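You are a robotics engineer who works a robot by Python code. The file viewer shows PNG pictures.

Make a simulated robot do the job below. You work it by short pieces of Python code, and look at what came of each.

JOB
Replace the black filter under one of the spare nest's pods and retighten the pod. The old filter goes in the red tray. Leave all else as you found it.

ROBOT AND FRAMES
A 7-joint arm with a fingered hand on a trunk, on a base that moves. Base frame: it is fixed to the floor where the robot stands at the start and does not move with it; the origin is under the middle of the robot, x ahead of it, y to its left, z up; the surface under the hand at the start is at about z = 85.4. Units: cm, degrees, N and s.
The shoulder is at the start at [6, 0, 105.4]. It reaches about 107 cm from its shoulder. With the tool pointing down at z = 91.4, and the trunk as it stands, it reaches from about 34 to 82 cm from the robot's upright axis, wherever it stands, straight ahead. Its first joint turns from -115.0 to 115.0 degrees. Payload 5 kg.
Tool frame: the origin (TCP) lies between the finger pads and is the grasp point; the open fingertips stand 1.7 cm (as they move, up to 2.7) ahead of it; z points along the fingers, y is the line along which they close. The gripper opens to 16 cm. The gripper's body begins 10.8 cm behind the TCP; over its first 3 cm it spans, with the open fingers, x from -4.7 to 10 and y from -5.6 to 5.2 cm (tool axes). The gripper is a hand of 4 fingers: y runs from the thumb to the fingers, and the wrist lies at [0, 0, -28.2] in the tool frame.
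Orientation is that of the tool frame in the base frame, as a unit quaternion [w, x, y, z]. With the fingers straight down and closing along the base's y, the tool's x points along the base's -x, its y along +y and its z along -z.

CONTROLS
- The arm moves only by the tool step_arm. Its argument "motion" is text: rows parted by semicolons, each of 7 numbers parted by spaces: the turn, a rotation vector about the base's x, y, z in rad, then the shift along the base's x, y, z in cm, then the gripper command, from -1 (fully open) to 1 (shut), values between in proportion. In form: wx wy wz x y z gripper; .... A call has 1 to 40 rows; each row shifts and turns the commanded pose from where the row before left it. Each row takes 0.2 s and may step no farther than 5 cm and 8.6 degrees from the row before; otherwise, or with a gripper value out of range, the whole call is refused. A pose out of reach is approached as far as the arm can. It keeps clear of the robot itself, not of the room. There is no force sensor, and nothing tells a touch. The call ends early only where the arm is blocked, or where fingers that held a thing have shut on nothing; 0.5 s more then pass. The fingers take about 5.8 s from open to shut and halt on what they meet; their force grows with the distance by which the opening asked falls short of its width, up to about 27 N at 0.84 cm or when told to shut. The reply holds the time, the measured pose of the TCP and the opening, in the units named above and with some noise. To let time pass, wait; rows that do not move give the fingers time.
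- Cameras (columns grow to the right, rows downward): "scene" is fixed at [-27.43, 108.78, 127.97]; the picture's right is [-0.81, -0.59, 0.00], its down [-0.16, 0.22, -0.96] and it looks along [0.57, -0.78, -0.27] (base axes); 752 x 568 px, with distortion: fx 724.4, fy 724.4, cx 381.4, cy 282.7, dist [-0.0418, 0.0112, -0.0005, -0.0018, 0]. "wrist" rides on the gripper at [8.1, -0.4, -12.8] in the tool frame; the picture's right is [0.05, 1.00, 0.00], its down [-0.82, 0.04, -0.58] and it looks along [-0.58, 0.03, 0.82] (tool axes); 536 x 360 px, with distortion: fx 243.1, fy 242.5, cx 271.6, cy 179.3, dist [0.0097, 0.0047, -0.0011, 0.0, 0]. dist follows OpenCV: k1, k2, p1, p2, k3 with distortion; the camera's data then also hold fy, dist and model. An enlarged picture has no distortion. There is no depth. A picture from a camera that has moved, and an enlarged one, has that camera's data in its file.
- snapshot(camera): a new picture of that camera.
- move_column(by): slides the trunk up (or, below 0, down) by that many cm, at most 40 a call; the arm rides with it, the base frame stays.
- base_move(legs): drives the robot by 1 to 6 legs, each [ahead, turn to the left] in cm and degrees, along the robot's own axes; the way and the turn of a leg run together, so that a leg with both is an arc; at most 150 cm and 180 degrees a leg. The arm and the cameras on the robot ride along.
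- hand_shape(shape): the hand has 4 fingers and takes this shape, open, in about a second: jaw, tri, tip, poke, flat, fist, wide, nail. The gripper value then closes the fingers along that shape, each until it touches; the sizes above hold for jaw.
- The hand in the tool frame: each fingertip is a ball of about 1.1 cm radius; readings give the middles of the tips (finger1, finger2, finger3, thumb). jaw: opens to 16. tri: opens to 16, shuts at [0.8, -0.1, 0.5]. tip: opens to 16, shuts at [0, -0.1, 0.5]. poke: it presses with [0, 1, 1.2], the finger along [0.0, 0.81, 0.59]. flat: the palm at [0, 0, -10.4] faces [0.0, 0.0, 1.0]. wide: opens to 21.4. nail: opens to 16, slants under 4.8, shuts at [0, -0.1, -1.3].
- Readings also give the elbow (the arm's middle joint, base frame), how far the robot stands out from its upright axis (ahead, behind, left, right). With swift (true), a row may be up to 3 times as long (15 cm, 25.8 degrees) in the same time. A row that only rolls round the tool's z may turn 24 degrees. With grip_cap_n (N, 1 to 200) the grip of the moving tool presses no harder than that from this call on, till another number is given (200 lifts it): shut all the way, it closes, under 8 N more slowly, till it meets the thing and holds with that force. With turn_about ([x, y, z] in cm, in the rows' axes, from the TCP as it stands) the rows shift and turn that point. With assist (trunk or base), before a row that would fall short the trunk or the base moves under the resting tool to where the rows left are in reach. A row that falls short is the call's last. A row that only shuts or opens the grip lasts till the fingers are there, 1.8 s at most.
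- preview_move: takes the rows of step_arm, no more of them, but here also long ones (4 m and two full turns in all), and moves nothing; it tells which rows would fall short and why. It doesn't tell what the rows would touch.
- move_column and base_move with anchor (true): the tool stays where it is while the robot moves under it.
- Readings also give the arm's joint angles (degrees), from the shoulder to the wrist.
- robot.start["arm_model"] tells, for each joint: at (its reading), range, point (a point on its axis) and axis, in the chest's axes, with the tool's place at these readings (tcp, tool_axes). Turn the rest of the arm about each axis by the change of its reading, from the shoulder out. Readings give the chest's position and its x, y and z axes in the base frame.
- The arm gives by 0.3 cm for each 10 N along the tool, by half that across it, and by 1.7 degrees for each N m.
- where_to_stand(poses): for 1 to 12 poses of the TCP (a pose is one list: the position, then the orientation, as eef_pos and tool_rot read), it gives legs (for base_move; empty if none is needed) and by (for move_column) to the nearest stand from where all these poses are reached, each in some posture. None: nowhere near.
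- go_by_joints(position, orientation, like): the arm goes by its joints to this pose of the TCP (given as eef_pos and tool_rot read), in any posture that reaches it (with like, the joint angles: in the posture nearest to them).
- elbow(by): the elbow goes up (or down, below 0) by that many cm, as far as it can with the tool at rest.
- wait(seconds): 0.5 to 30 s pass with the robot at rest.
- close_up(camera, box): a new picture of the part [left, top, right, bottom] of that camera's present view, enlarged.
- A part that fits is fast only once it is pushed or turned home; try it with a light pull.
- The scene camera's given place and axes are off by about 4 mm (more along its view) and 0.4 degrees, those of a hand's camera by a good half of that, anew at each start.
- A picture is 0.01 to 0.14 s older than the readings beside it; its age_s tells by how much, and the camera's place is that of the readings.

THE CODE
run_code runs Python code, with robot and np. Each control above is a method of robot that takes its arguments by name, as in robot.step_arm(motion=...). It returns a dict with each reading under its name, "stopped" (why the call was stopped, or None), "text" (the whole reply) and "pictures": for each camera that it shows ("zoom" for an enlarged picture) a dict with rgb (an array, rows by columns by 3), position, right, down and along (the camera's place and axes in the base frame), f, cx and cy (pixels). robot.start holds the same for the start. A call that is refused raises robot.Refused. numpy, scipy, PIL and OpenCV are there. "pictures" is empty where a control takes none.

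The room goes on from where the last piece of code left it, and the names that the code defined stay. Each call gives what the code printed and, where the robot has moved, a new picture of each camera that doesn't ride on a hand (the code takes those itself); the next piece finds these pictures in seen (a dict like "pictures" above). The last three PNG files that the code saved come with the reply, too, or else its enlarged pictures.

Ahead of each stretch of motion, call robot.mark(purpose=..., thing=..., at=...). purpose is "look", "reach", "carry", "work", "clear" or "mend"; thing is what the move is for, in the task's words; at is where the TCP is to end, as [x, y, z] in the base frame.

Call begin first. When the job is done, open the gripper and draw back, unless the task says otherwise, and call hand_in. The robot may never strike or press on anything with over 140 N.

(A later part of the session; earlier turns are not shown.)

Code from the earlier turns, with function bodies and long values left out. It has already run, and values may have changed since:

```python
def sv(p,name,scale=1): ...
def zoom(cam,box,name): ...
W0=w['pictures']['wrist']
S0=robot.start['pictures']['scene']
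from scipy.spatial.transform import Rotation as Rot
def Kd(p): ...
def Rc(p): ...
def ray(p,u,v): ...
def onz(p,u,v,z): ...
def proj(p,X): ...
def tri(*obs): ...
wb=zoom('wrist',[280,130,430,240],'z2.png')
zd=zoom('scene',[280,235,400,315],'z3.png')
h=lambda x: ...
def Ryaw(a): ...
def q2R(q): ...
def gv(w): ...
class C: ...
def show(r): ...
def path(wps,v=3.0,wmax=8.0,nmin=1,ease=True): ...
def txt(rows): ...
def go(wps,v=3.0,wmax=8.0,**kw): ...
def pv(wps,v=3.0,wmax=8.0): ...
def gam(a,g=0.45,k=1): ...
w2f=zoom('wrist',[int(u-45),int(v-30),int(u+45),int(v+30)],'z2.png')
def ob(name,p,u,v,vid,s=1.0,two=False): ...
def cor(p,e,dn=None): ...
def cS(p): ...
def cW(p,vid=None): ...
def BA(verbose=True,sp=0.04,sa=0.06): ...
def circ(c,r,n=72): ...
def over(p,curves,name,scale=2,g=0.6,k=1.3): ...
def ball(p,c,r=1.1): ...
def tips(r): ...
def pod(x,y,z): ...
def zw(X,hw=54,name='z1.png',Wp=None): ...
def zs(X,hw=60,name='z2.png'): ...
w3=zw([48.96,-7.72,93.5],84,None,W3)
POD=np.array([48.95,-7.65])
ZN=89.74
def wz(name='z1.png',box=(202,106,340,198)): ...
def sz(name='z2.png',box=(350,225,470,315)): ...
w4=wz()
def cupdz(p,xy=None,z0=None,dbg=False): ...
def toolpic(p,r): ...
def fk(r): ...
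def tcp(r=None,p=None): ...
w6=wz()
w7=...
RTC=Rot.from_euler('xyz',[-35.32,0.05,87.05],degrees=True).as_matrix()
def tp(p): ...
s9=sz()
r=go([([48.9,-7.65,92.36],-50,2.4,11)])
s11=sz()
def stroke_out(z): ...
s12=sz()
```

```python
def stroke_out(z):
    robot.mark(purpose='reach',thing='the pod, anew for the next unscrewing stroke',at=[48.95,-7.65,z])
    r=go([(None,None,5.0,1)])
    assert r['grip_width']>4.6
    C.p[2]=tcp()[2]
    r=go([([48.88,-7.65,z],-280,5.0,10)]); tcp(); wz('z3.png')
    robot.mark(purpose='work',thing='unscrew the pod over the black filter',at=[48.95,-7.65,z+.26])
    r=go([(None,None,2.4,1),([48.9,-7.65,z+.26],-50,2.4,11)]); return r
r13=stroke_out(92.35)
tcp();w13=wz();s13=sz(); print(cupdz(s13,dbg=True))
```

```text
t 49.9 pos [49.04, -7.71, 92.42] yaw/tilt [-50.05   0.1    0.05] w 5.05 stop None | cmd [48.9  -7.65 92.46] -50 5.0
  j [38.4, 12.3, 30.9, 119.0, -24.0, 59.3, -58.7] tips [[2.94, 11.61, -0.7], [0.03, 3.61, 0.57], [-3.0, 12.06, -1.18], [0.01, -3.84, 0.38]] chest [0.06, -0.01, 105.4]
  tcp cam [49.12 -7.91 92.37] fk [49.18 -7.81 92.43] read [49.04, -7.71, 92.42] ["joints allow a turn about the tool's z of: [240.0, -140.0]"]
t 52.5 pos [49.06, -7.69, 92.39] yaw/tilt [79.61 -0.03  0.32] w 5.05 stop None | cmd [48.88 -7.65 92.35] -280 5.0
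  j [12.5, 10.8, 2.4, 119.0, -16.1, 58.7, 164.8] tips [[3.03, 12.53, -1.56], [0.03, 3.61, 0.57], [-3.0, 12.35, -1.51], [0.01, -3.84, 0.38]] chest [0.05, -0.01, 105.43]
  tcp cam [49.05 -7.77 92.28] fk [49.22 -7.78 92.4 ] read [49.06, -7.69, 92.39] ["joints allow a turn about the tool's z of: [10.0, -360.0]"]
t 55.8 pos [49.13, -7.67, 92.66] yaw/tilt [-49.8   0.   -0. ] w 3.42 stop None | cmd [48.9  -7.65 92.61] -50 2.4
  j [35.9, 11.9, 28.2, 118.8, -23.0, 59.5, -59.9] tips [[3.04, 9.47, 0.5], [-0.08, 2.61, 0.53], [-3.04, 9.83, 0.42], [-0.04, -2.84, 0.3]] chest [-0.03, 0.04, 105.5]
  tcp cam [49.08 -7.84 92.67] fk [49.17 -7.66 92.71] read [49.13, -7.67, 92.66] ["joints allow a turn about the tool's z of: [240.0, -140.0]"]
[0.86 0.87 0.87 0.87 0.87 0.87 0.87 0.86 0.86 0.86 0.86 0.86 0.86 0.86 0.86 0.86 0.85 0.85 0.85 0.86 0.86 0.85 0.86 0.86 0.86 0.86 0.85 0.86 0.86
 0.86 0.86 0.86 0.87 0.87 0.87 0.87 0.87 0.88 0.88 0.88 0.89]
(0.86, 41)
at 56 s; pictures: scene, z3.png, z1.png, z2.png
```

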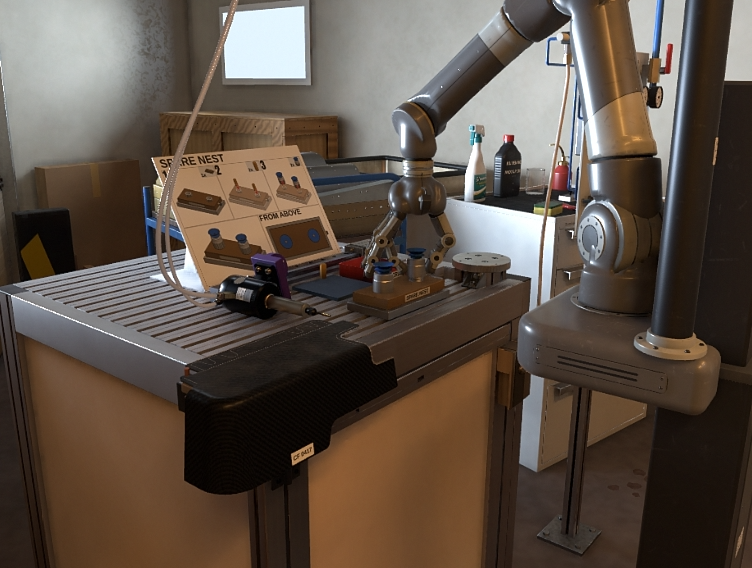

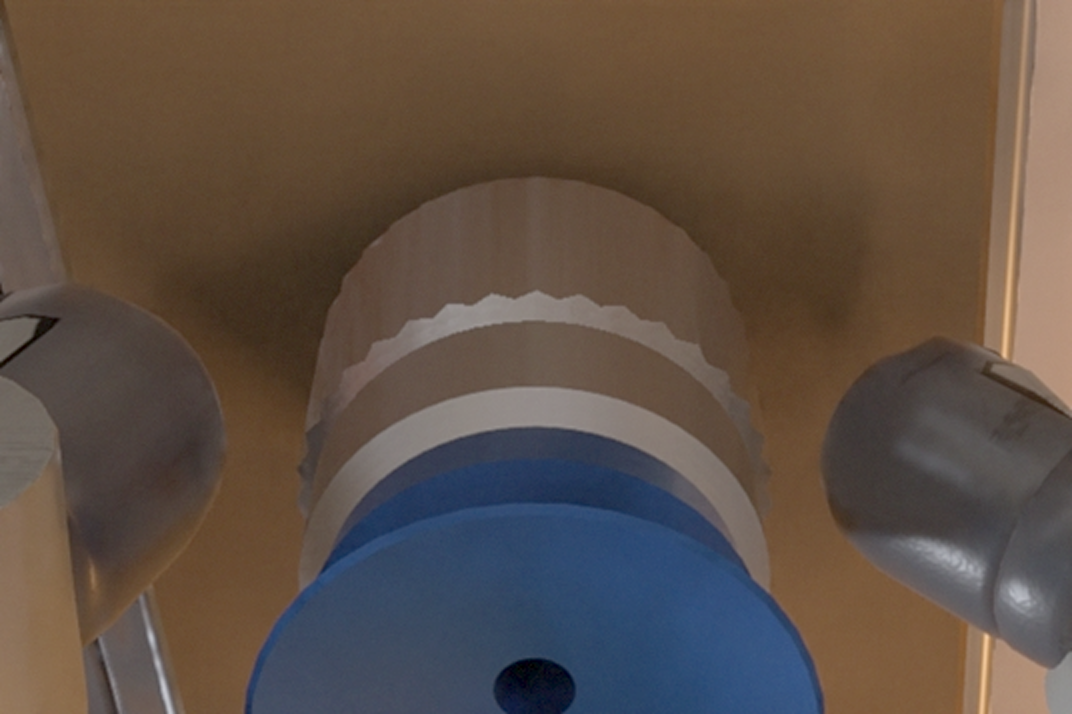

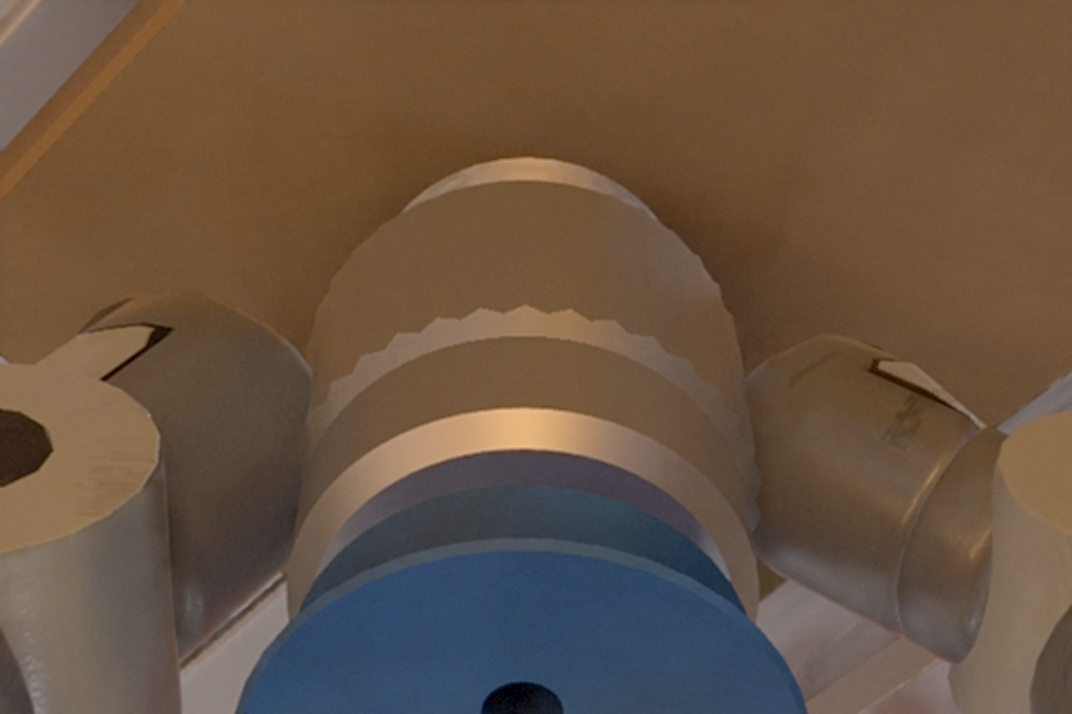

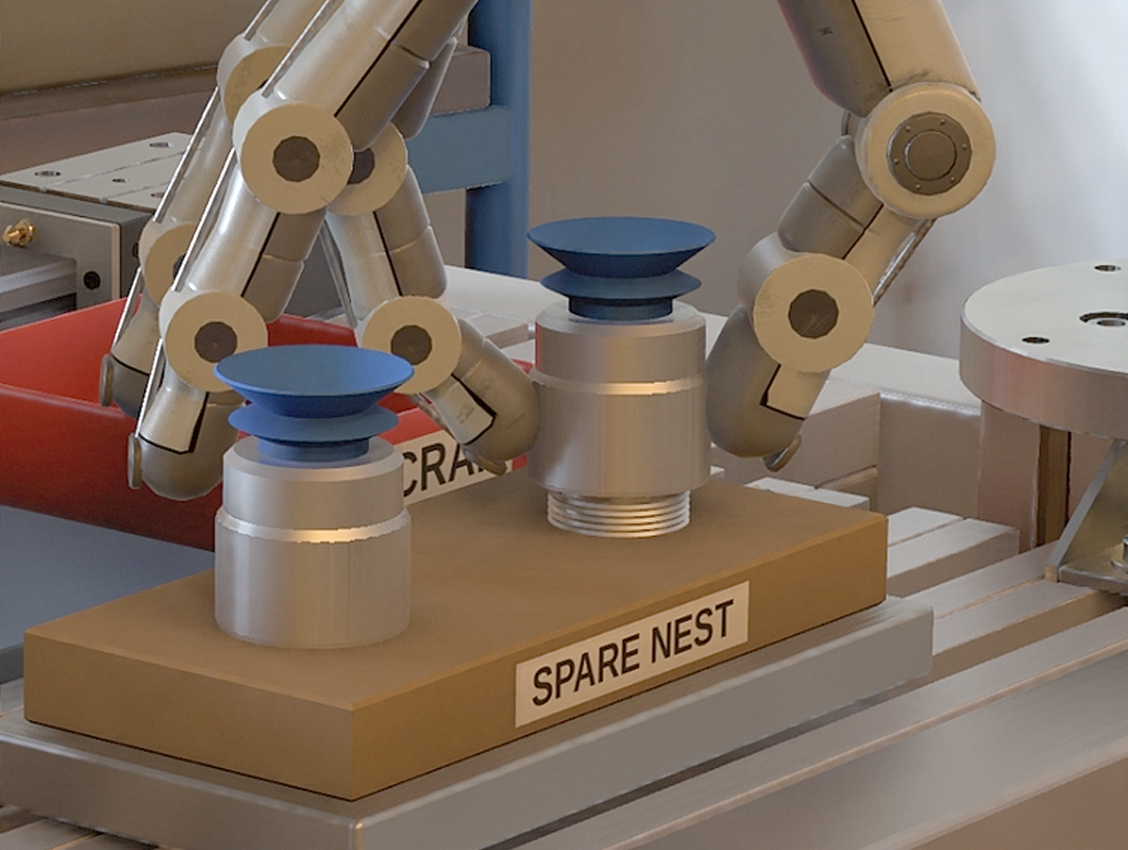

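```python
so=zoom('scene',[215,225,375,345],None or 'z1.png')
q=cS(so)
g=[np.linspace([x,-20,85.8],[x,30,85.8],100) for x in(60,70,80)]+[np.linspace([55,y,85.8],[90,y,85.8],70) for y in(-10,0,10,20)]
over(q,g,'z1.png',1.5)
W13=robot.snapshot(camera='wrist')['pictures']['wrist']
over(cW(W0),g,'z2.png',2)
over(cW(W13),g,'z3.png',2)
print('rail hole',[tri((cS(zd),u,v),(cW(w2f),h(938),h(630))) for u,v in[(109,228),(189,207),(267,186),(342,167)]])
print('purple',tri((cS(S0),287,262),(cW(W0),h(1013),h(412))),tri((cS(S0),276,263),(cW(W0),h(1057),h(436))))
```

```text
rail hole [(array([80.36, -8.35, 87.08]), [1.02, 1.02]), (array([77.24, -7.89, 88.96]), [0.01, 0.01]), (array([74.2 , -7.37, 90.81]), [0.97, 0.97]), (array([71.33, -6.86, 92.53]), [1.88, 1.88])]
purple (array([64.05, 12.78, 94.77]), [0.53, 0.53]) (array([64.75, 15.58, 95.64]), [0.21, 0.21])
at 56 s; pictures: z1.png, z2.png, z3.png
```

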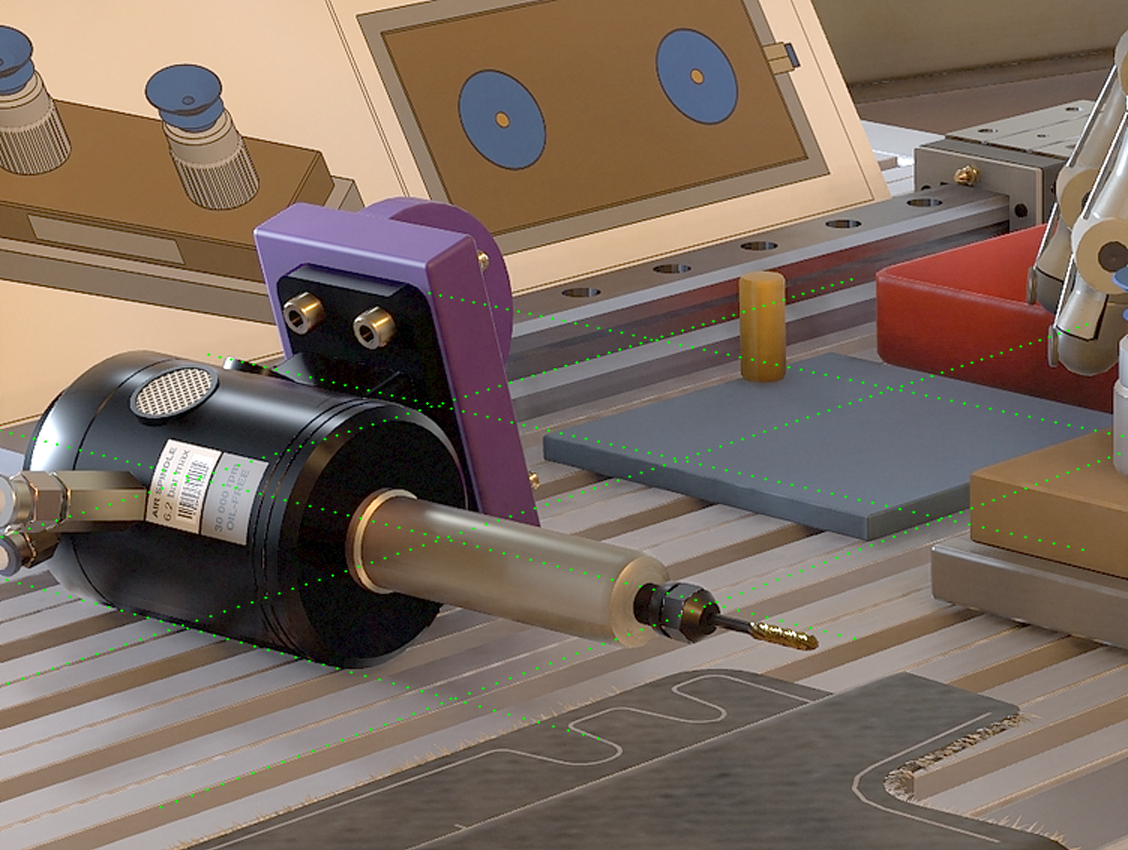

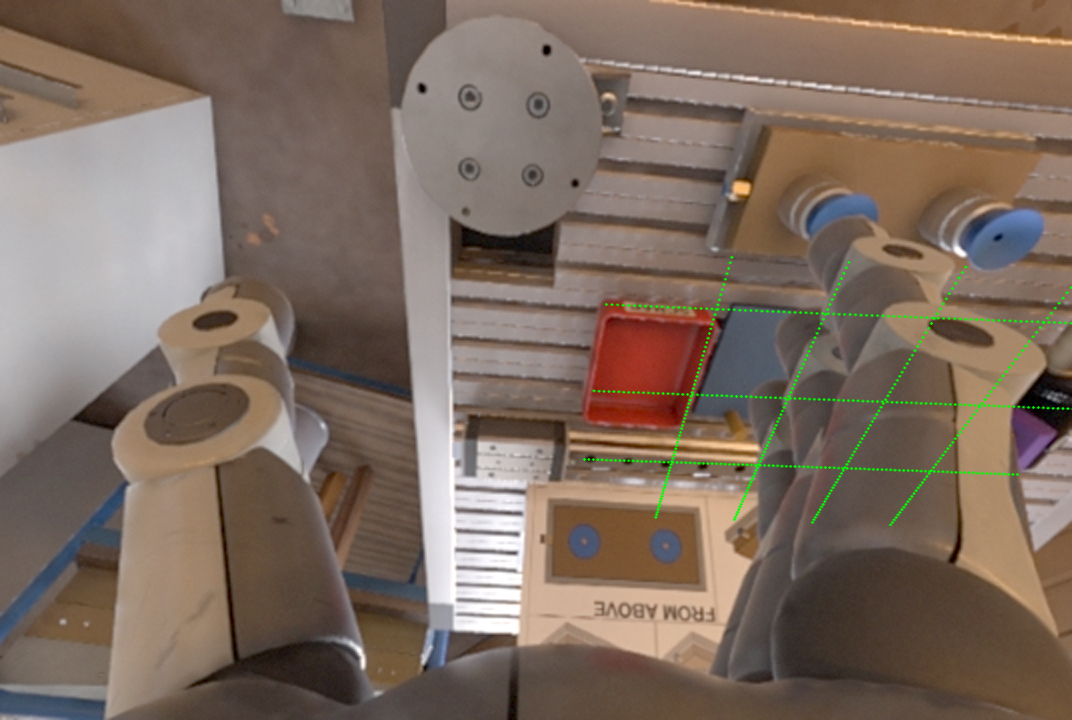

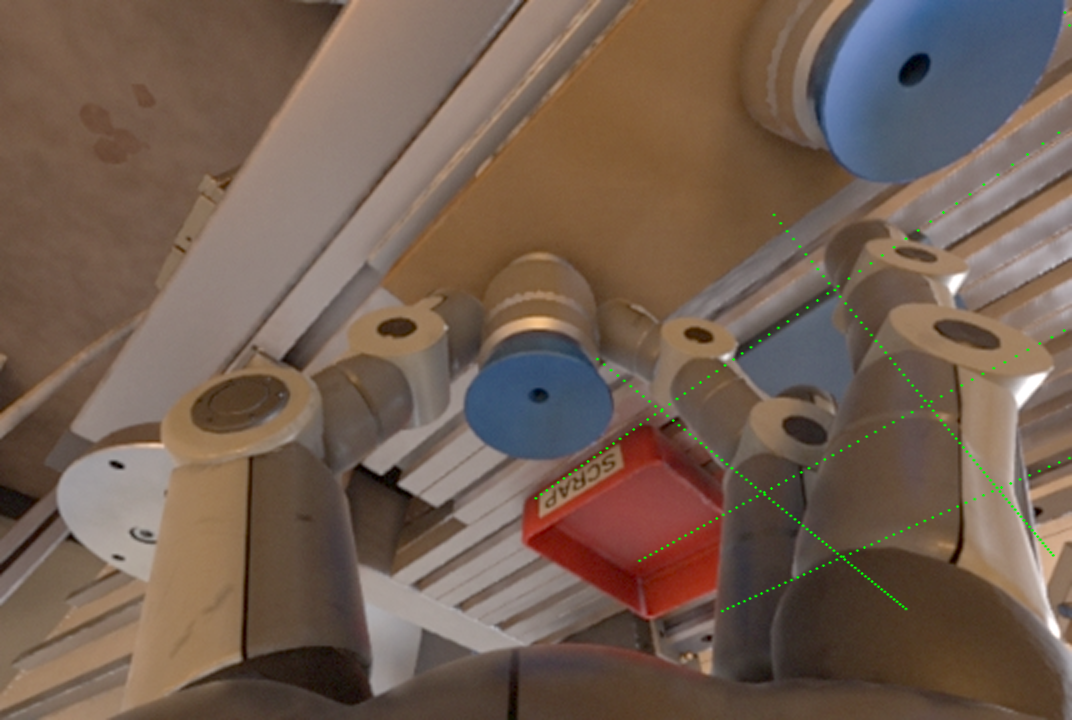

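```python
C.p=np.array([48.95,-7.68,92.66])
robot.mark(purpose='carry',thing='the pod, to the mat',at=[62.2,-2.0,88.85])
r=go([([48.95,-7.66,94.0],None,None,2),([48.95,-7.66,96.4],None,None,2),([50.2,-7.1,97.4],-51,None,1),([56.5,-4.4,97],-59,None,3),([60.5,-2.7,95],-64,None,2),([62.1,-2.0,92.0],-65,None,2),([62.2,-2.0,89.8],-65,None,2),([62.2,-2.0,88.85],-65,None,3)]); r14=r
tcp();w14=wz();s14=sz(box=(310,215,450,320))
sB=zs([48.95,-7.65,91.5],30,'z3.png')
```

```text
t 59.5 pos [62.37, -1.87, 88.7] yaw/tilt [-64.68   0.17   0.38] w 3.42 stop None | cmd [62.2  -2.   88.85] -65 2.4
  j [22.7, 32.0, 27.1, 96.9, -34.4, 64.7, -32.3] tips [[3.04, 9.47, 0.5], [-0.08, 2.61, 0.53], [-3.04, 9.83, 0.42], [-0.04, -2.84, 0.3]] chest [0.02, 0.02, 105.38]
  tcp cam [62.28 -1.95 88.86] fk [62.43 -2.01 88.84] read [62.37, -1.87, 88.7] ["joints allow a turn about the tool's z of: [320.0, -150.0]"]
at 60 s; pictures: scene, z1.png, z2.png, z3.png
```

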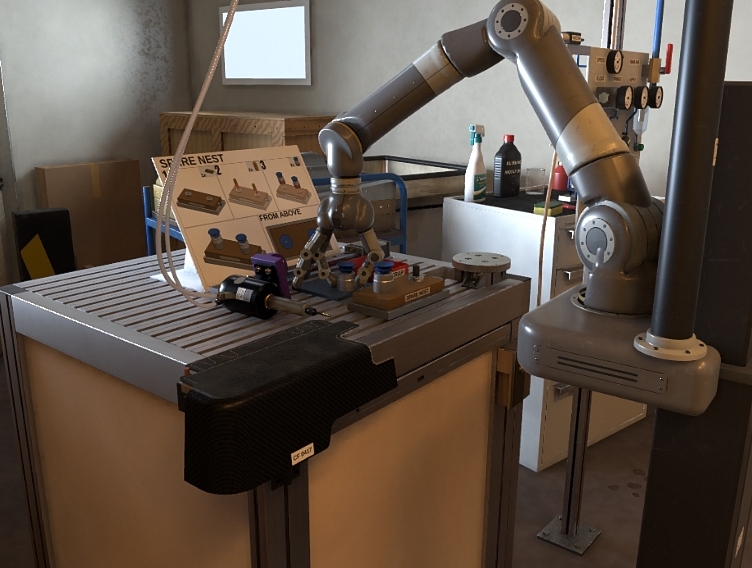

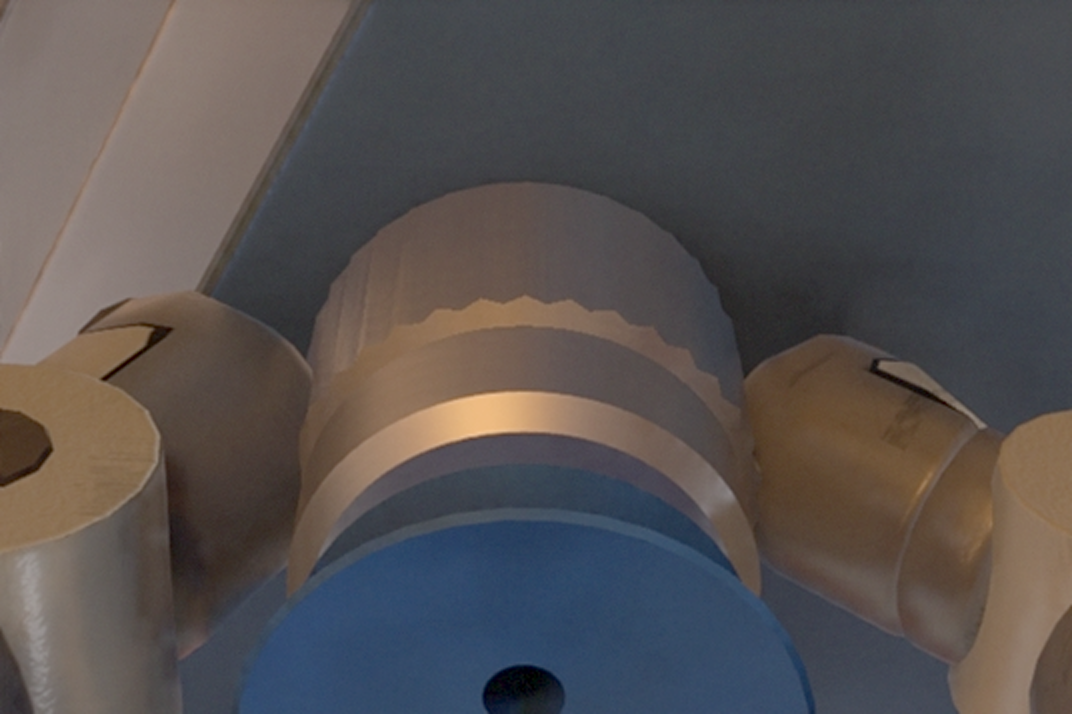

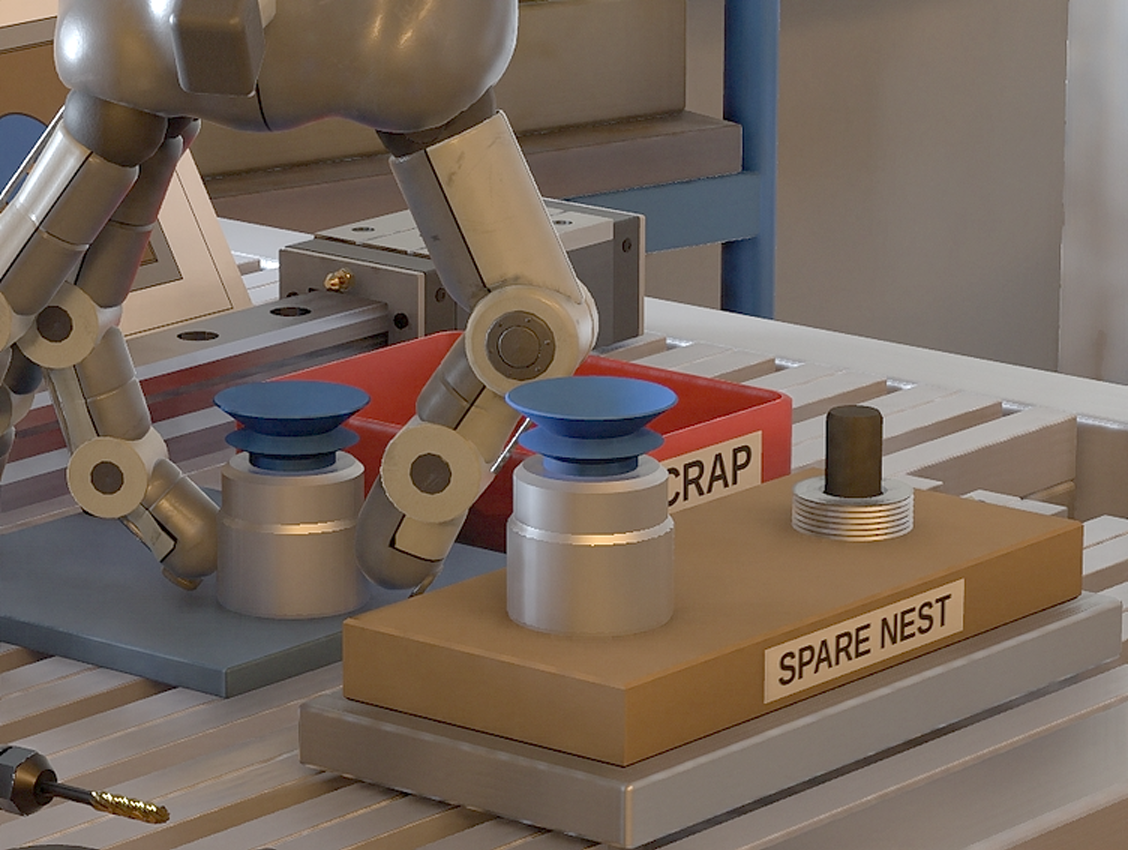

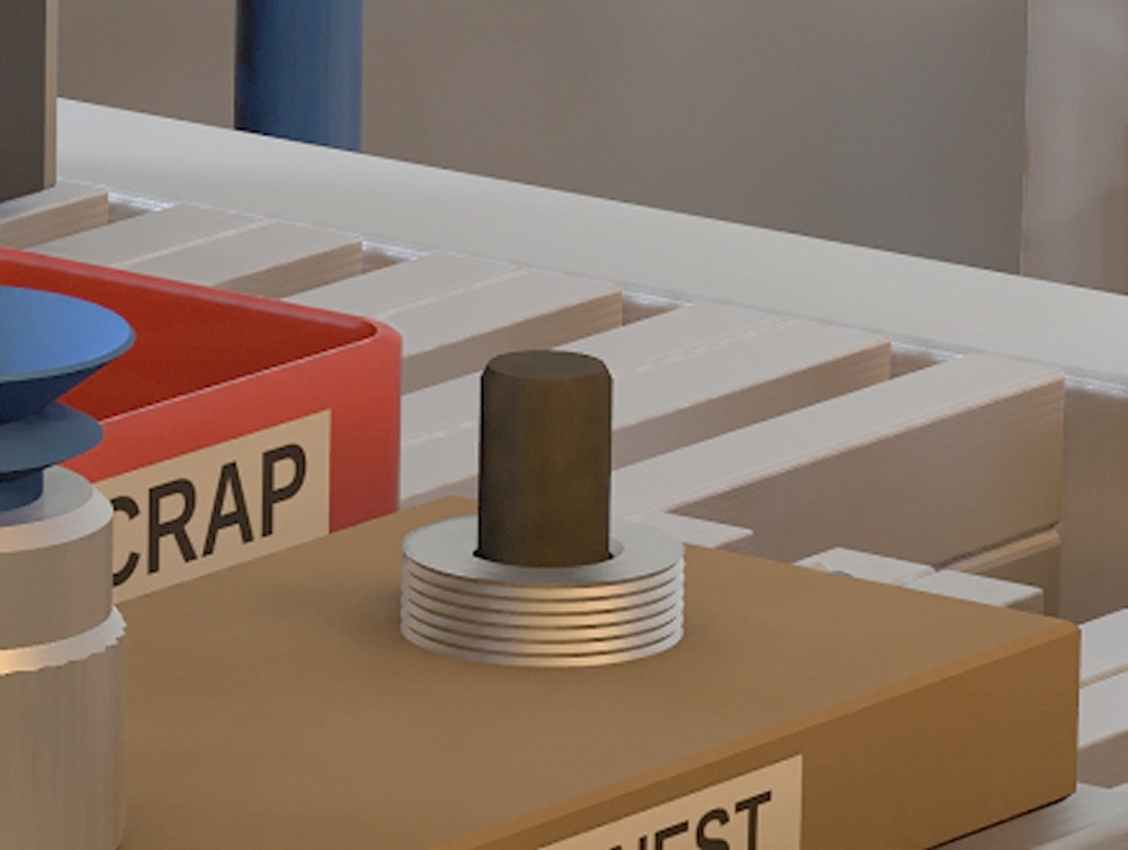

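```python
robot.mark(purpose='clear',thing='the pod on the mat',at=[62.2,-2.0,95])
r=go([(None,None,5.2,1)]); w15=wz(None); r15=r; PM=tcp()
assert r['grip_width']>4.8
robot.mark(purpose='reach',thing='the black filter',at=[48.95,-7.65,92.55])
r=go([([62.2,-2.0,94.2],None,None,3),([60.5,-2.7,95.6],None,5.0,1),([51.0,-6.8,95.8],None,3.6,4),([49.1,-7.55,95.0],None,3.4,2),([48.93,-7.65,92.55],None,3.0,3)]); r16=r
tcp();w16=wz();s16=sz(box=(310,215,450,320))
def filt(x,y,zt): return [circ([x,y,zt],0.6,30),circ([x,y,zt-.1],0.7,30)]
def boss(): return [circ([*POD,90.64],1.5),circ([*POD,90.64],.85,40),circ([*POD,ZN],1.5)]
over(cW(w16),filt(*POD,92.66)+boss(),'z3.png');
```

```text
t 61.0 pos [62.36, -1.86, 88.71] yaw/tilt [-64.68   0.07   0.32] w 5.17 stop None | cmd [62.2  -2.   88.85] -65 5.2
  j [22.7, 32.0, 27.1, 96.9, -34.3, 64.7, -32.3] tips [[2.96, 11.96, -1.06], [0.03, 3.56, 0.62], [-3.03, 12.3, -1.38], [-0.02, -3.83, 0.35]] chest [0.02, 0.02, 105.38]
  tcp cam [62.28 -1.94 88.89] fk [62.42 -1.97 88.84] read [62.36, -1.86, 88.71] ["joints allow a turn about the tool's z of: [320.0, -150.0]"]
t 64.1 pos [49.21, -7.74, 92.57] yaw/tilt [-65.19   0.22  -0.13] w 3.12 stop None | cmd [48.93 -7.65 92.55] -65 3.0
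  j [34.3, 11.9, 26.7, 118.7, -23.0, 59.7, -44.5] tips [[2.91, 12.5, -1.52], [0.07, 2.54, 0.55], [-2.99, 12.19, -1.29], [-0.03, -2.79, 0.42]] chest [0.01, 0.03, 105.38]
  tcp cam [49.08 -7.71 92.6 ] fk [49.2  -7.61 92.56] read [49.21, -7.74, 92.57] ["joints allow a turn about the tool's z of: [220.0, -150.0]"]
at 64 s; pictures: scene, z1.png, z2.png, z3.png
```

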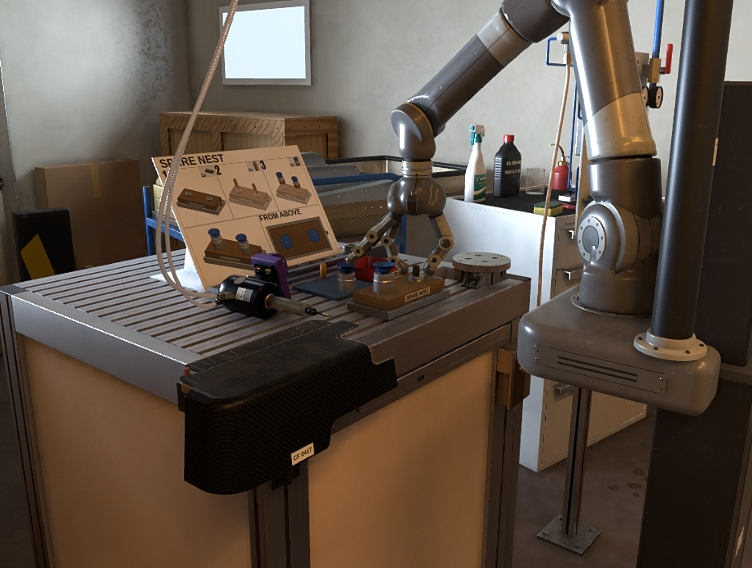

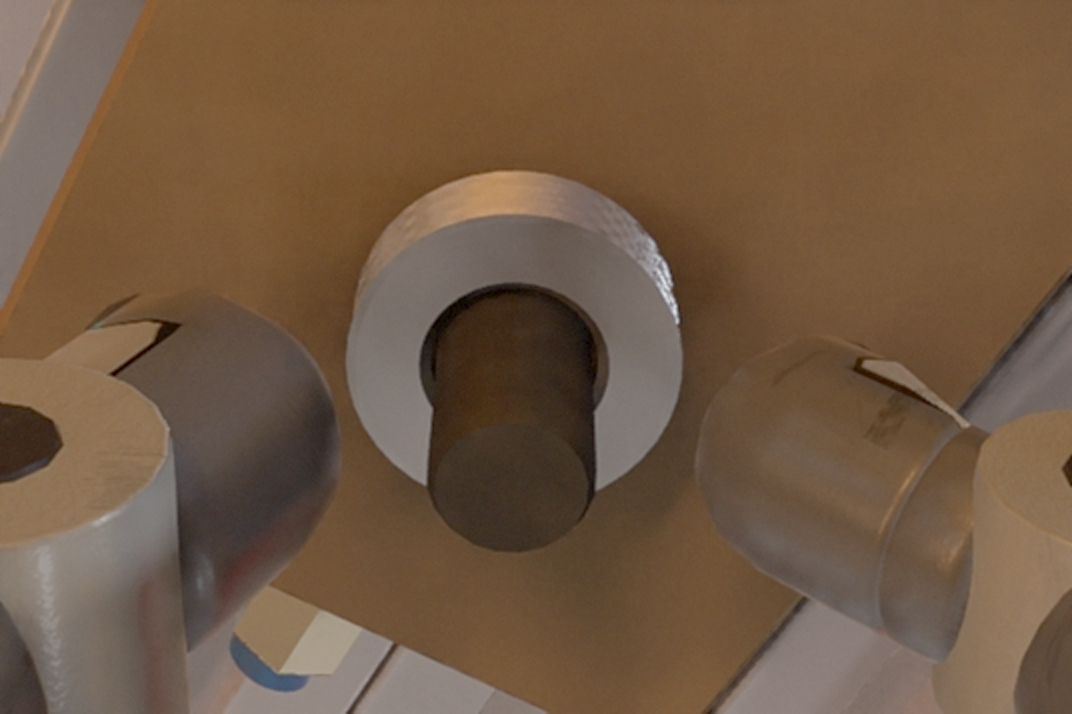

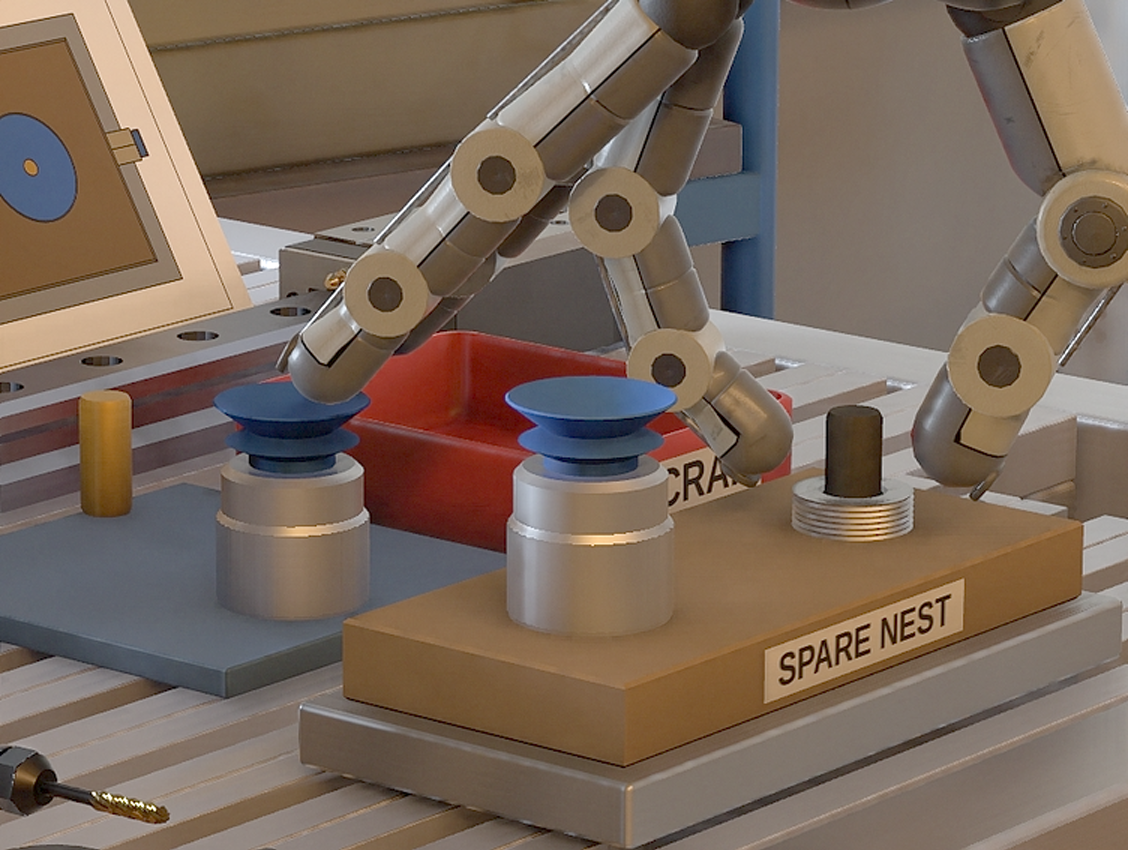

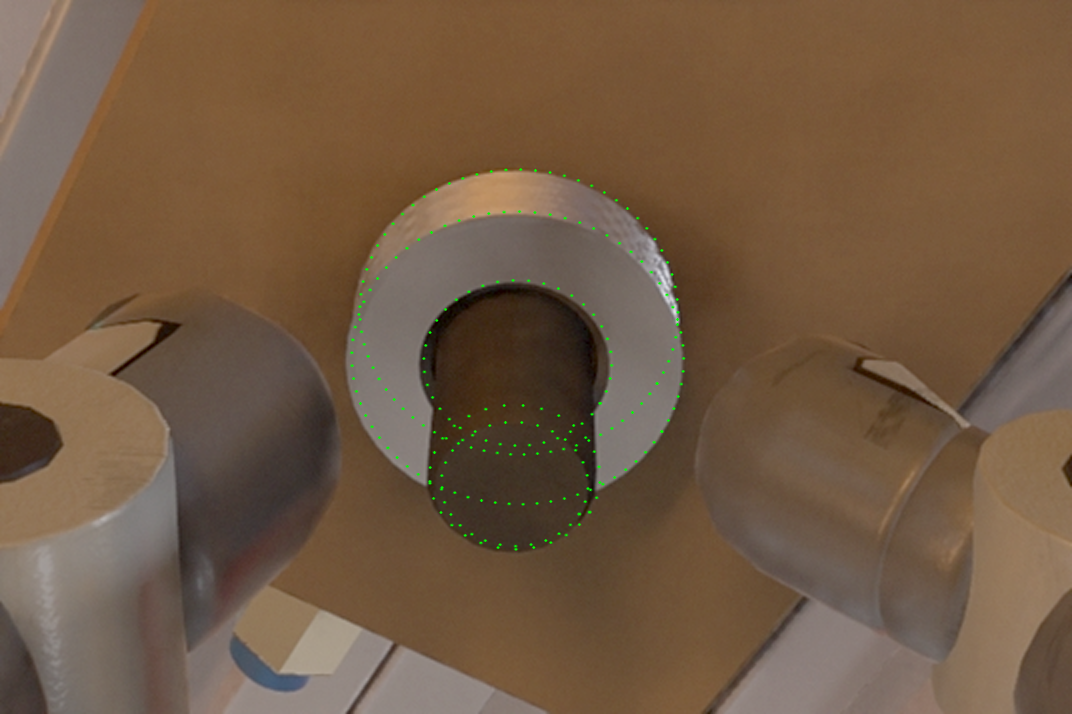

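```python
print(onz(tp(w16),h(512),h(488),-0.08))
robot.mark(purpose='work',thing='pull the black filter out of its socket',at=[48.95,-7.65,95.5])
r=go([(None,None,0,1)],grip_cap_n=14); w17=wz('z3.png')
r=go([([48.93,-7.65,94.0],None,None,3),([48.93,-7.65,95.5],None,None,2)]); r18=r
tcp();w18=wz();s18=sz(box=(310,215,450,320))
q=cS(s16)
print('tray rim',[onz(q,u/1.5,v/1.5,89.0) for u,v in[(790,395),(455,332)]],[onz(cW(wb,'W0'),h(u),h(v),89) for u,v in [(195,185),(560,207),(445,544),(132,523)]])
print(tri((cS(zd),372,210),(cW(wb,'W0'),h(445),h(544))),tri((cS(zd),550,163),(cW(wb,'W0'),h(132),h(523))))
```

```text
[ 0.04 -0.09 -0.08]
t 65.8 pos [49.2, -7.74, 92.56] yaw/tilt [-65.19   0.22  -0.13] w 1.12 stop None | cmd [48.93 -7.65 92.55] -65 0
  j [34.3, 11.9, 26.7, 118.7, -23.0, 59.7, -44.5] tips [[2.97, 11.34, -0.48], [0.09, 1.48, 0.49], [-2.99, 10.6, 0.03], [-0.02, -1.63, 0.37]] chest [0.01, 0.02, 105.38]
t 67.3 pos [49.2, -7.65, 95.38] yaw/tilt [-65.09   0.16  -0.03] w 1.11 stop None | cmd [48.93 -7.65 95.5 ] -65 0
  j [34.8, 9.2, 26.8, 117.0, -22.7, 64.5, -47.7] tips [[2.94, 9.46, 0.45], [0.09, 1.48, 0.49], [-3.1, 10.63, -0.03], [-0.02, -1.63, 0.37]] chest [0.02, 0.02, 105.38]
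  tcp cam [49.08 -7.81 95.46] fk [49.12 -7.65 95.44] read [49.2, -7.65, 95.38] ["joints allow a turn about the tool's z of: [220.0, -130.0]"]
tray rim [array([ 59.34, -20.23,  89.  ]), array([ 71.16, -20.55,  89.  ])] [array([ 59.6, -20.5,  89. ]), array([ 59.8 , -10.87,  89.  ]), array([ 71.85, -11.31,  89.  ]), array([ 71.44, -20.96,  89.  ])]
(array([ 71.75, -11.35,  89.03]), [0.05, 0.05]) (array([ 71.27, -21.01,  89.02]), [0.12, 0.12])
at 67 s; pictures: scene, z3.png, z1.png, z2.png
```

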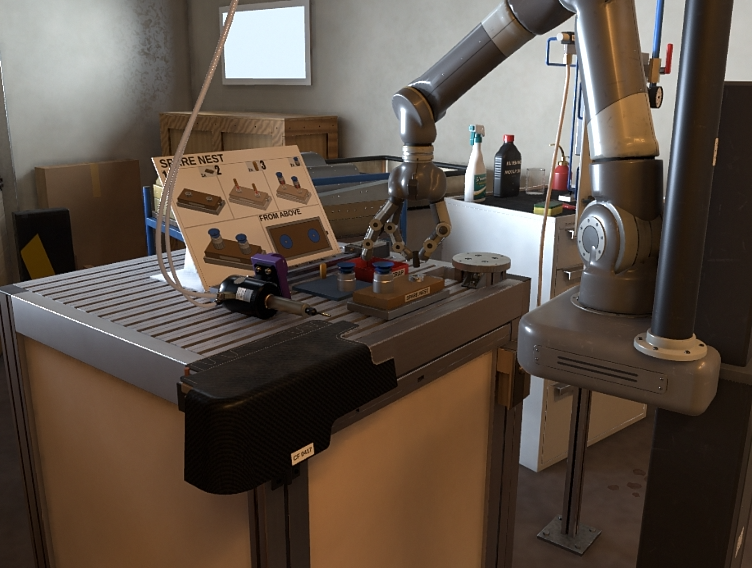

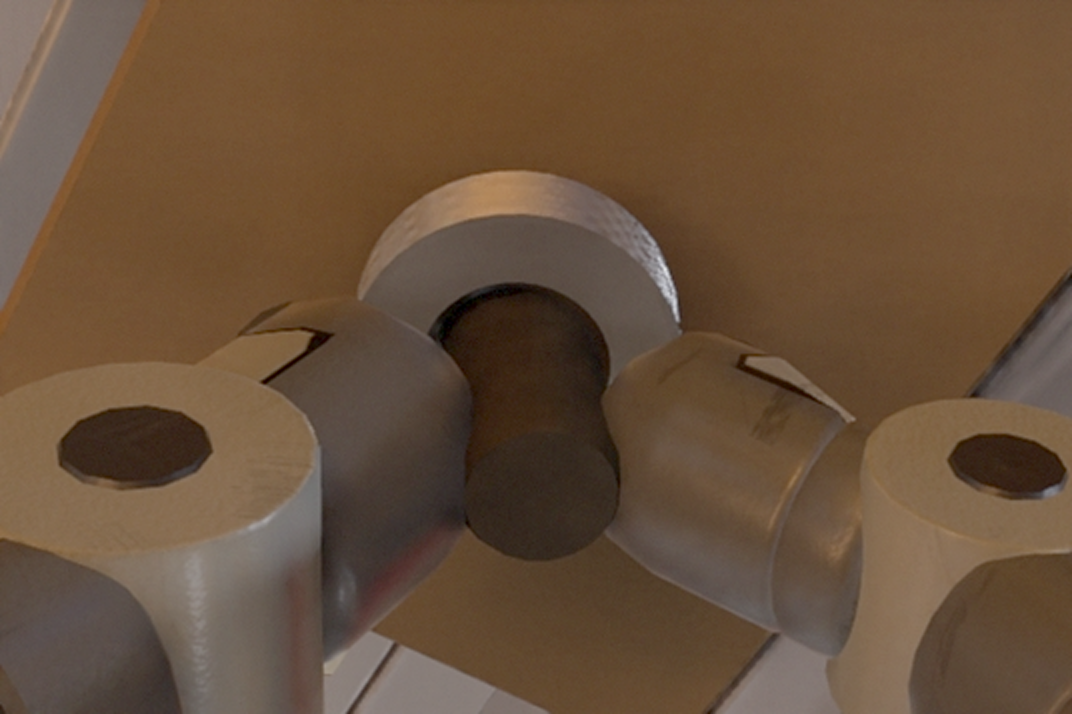

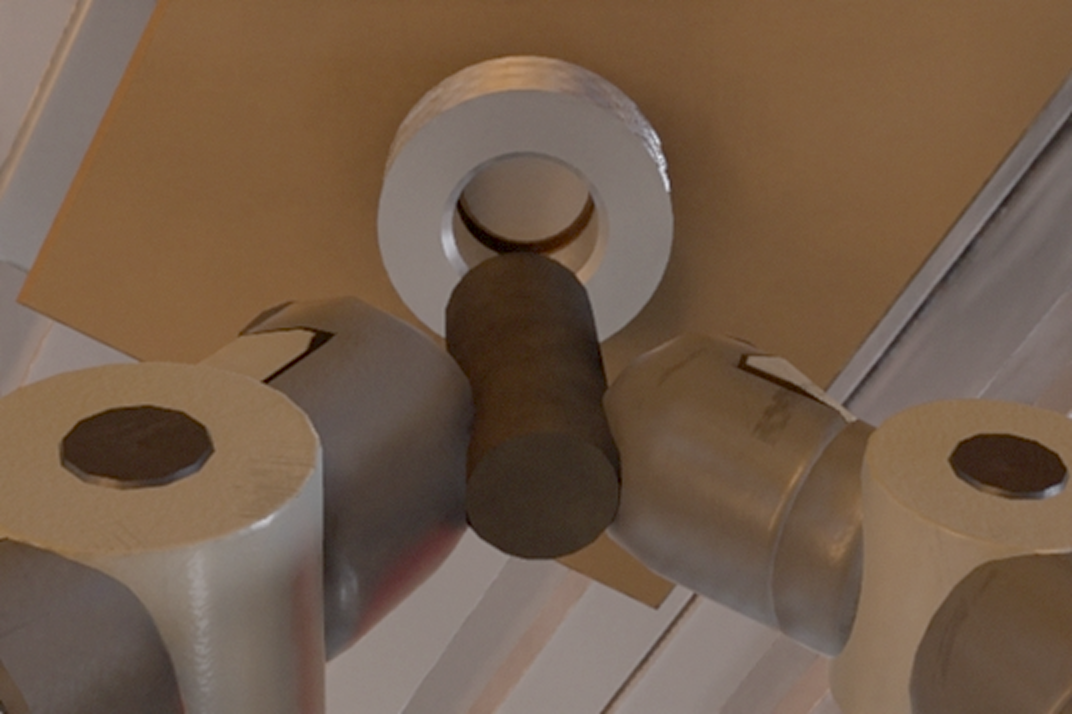

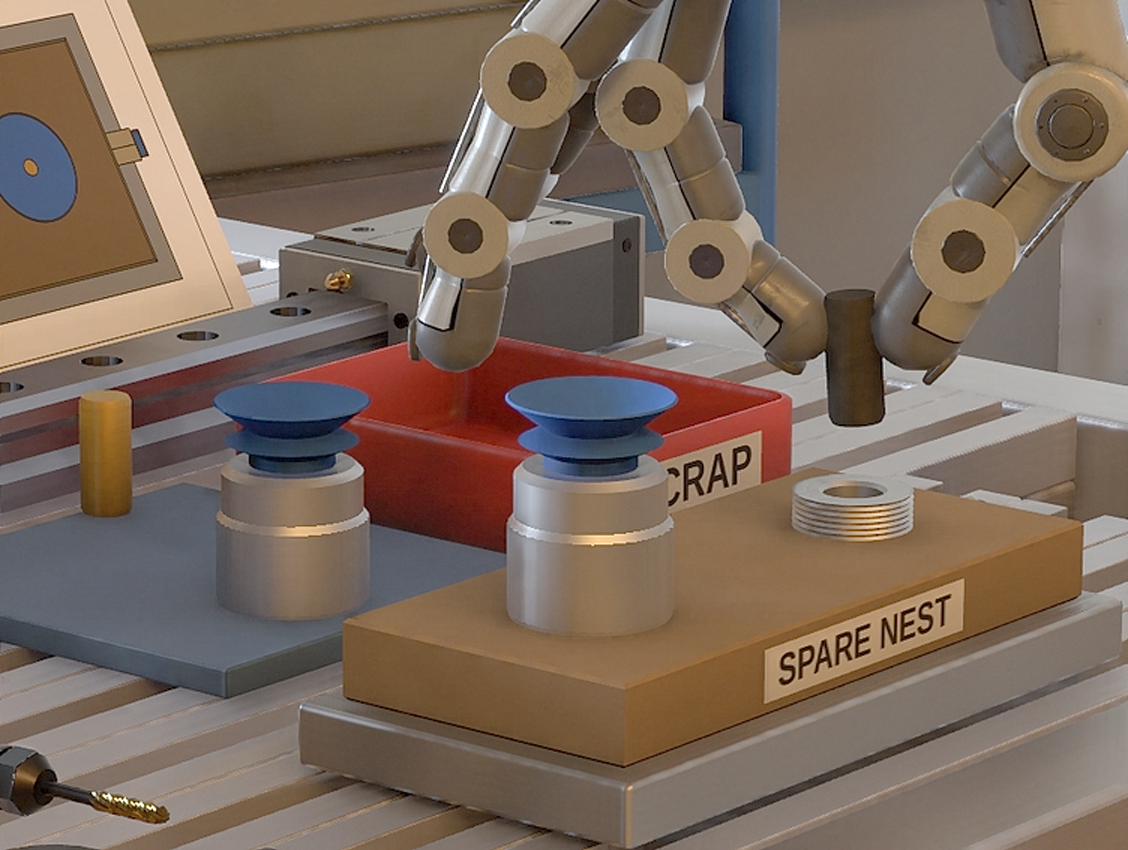

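```python
print('sign',tri((cS(zd),39,74),(cW(W0),h(665),h(546))),tri((cS(zd),212,35),(cW(W0),h(584),h(541))),tri((cS(zd),328,122),(cW(W0),h(548),h(498))))
C.tilt=0.
def RR(yaw,tilt): return Ryaw(yaw)*Rot.from_euler('x',-tilt,degrees=True)
def path(wps):
    rows=[];p=C.p.copy();y=C.yaw;w=C.w;t=C.tilt
    for wp in wps:
        P_,Y,W,n=wp[:4]; T=wp[4] if len(wp)>4 else t
        P_=p.copy() if P_ is None else np.array(P_,float); Y=y if Y is None else Y; W=w if W is None else W
        for i in range(n):
            a,b=i/n,(i+1)/n
            d=RR(y+(Y-y)*b,t+(T-t)*b)*RR(y+(Y-y)*a,t+(T-t)*a).inv()
            rows.append([*d.as_rotvec(),*((P_-p)/n),gv(w+(W-w)*b)])
        p,y,w,t=P_,Y,W,T
    return rows,(p,y,w,t)
def go(wps,**kw):
    rows,end=path(wps); assert len(rows)<=40,len(rows)
    r=robot.step_arm(motion=txt(rows),**kw); C.p,C.yaw,C.w,C.tilt=end; show(r); return r
def pv(wps): print(robot.preview_move(motion=txt(path(wps)[0]))['text'])
wp=[([51,-9,95.8],None,None,1,1),([62.5,-15,95],None,None,5,10),([65.6,-16,93],None,None,2,12),([66,-16,90.5],None,None,2),([66,-16,89.4],None,None,2)]
pv(wp)
print(RR(-65,12).apply([0,9.5,.5]))
```

```text
sign (array([ 86.97, -10.65,  91.99]), [0.01, 0.01]) (array([ 86.52, -19.79,  91.98]), [0.03, 0.03]) (array([ 84.19, -23.87,  88.13]), [0.04, 0.04])
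every row is in reach
fingertips at the last pose, as now bent (base frame): [[73.3, -9.4, 90.9], [67.6, -15.4, 89.2], [76.9, -14.3, 91.7], [64.9, -16.6, 88.6]]
[8.52 3.97 1.49]
at 67 s; pictures: scene
```

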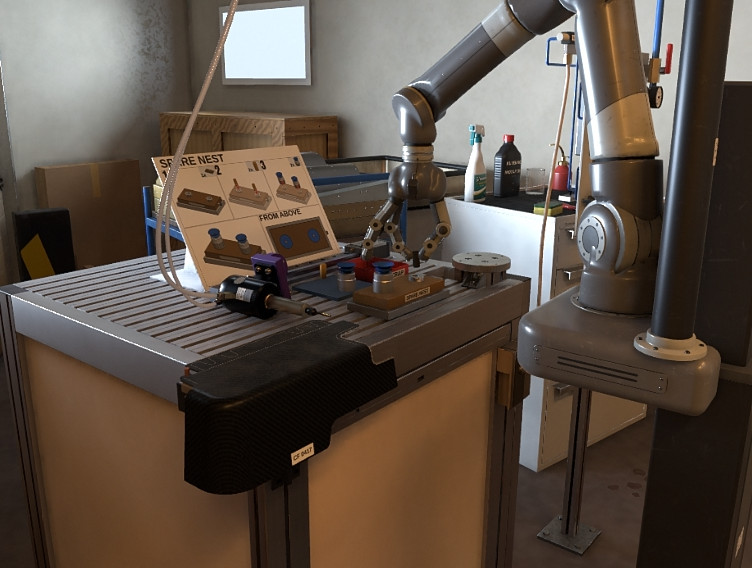

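```python
robot.mark(purpose='carry',thing='the old black filter, to the red tray',at=[66,-16,89.4])
r=go(wp); tcp(); w19=wz('z3.png')
robot.mark(purpose='clear',thing='the old filter in the red tray',at=[66,-16,93])
r=go([(None,None,3.0,1)])
W20=robot.snapshot(camera='wrist')['pictures']['wrist']; over(W20,[],'z1.png'); s20=sz(box=(280,205,420,310))
```

```text
t 70.0 pos [66.38, -15.98, 89.41] yaw/tilt [-64.62 -10.84   5.12] w 1.12 stop None | cmd [ 66.  -16.   89.4] -65 0
  j [37.5, 33.7, 25.7, 93.8, -22.5, 54.0, -51.0] tips [[2.94, 9.46, 0.45], [0.09, 1.48, 0.49], [-3.1, 10.63, -0.03], [0.0, -1.64, 0.18]] chest [0.02, 0.01, 105.36]
  tcp cam [ 66.03 -16.11  89.38] fk [ 66.29 -15.9   89.39] read [66.38, -15.98, 89.41] ["joints allow a turn about the tool's z of: [330.0, -140.0]"]
t 71.5 pos [66.35, -15.99, 89.38] yaw/tilt [-64.62 -11.1    5.09] w 3.05 stop None | cmd [ 66.  -16.   89.4] -65 3.0
  j [37.5, 33.7, 25.7, 93.9, -22.5, 53.9, -50.9] tips [[2.93, 12.06, -0.96], [0.05, 2.49, 0.69], [-3.01, 12.43, -1.48], [0.0, -2.78, 0.47]] chest [0.02, 0.02, 105.36]
at 72 s; pictures: scene, z3.png, z1.png, z2.png
```

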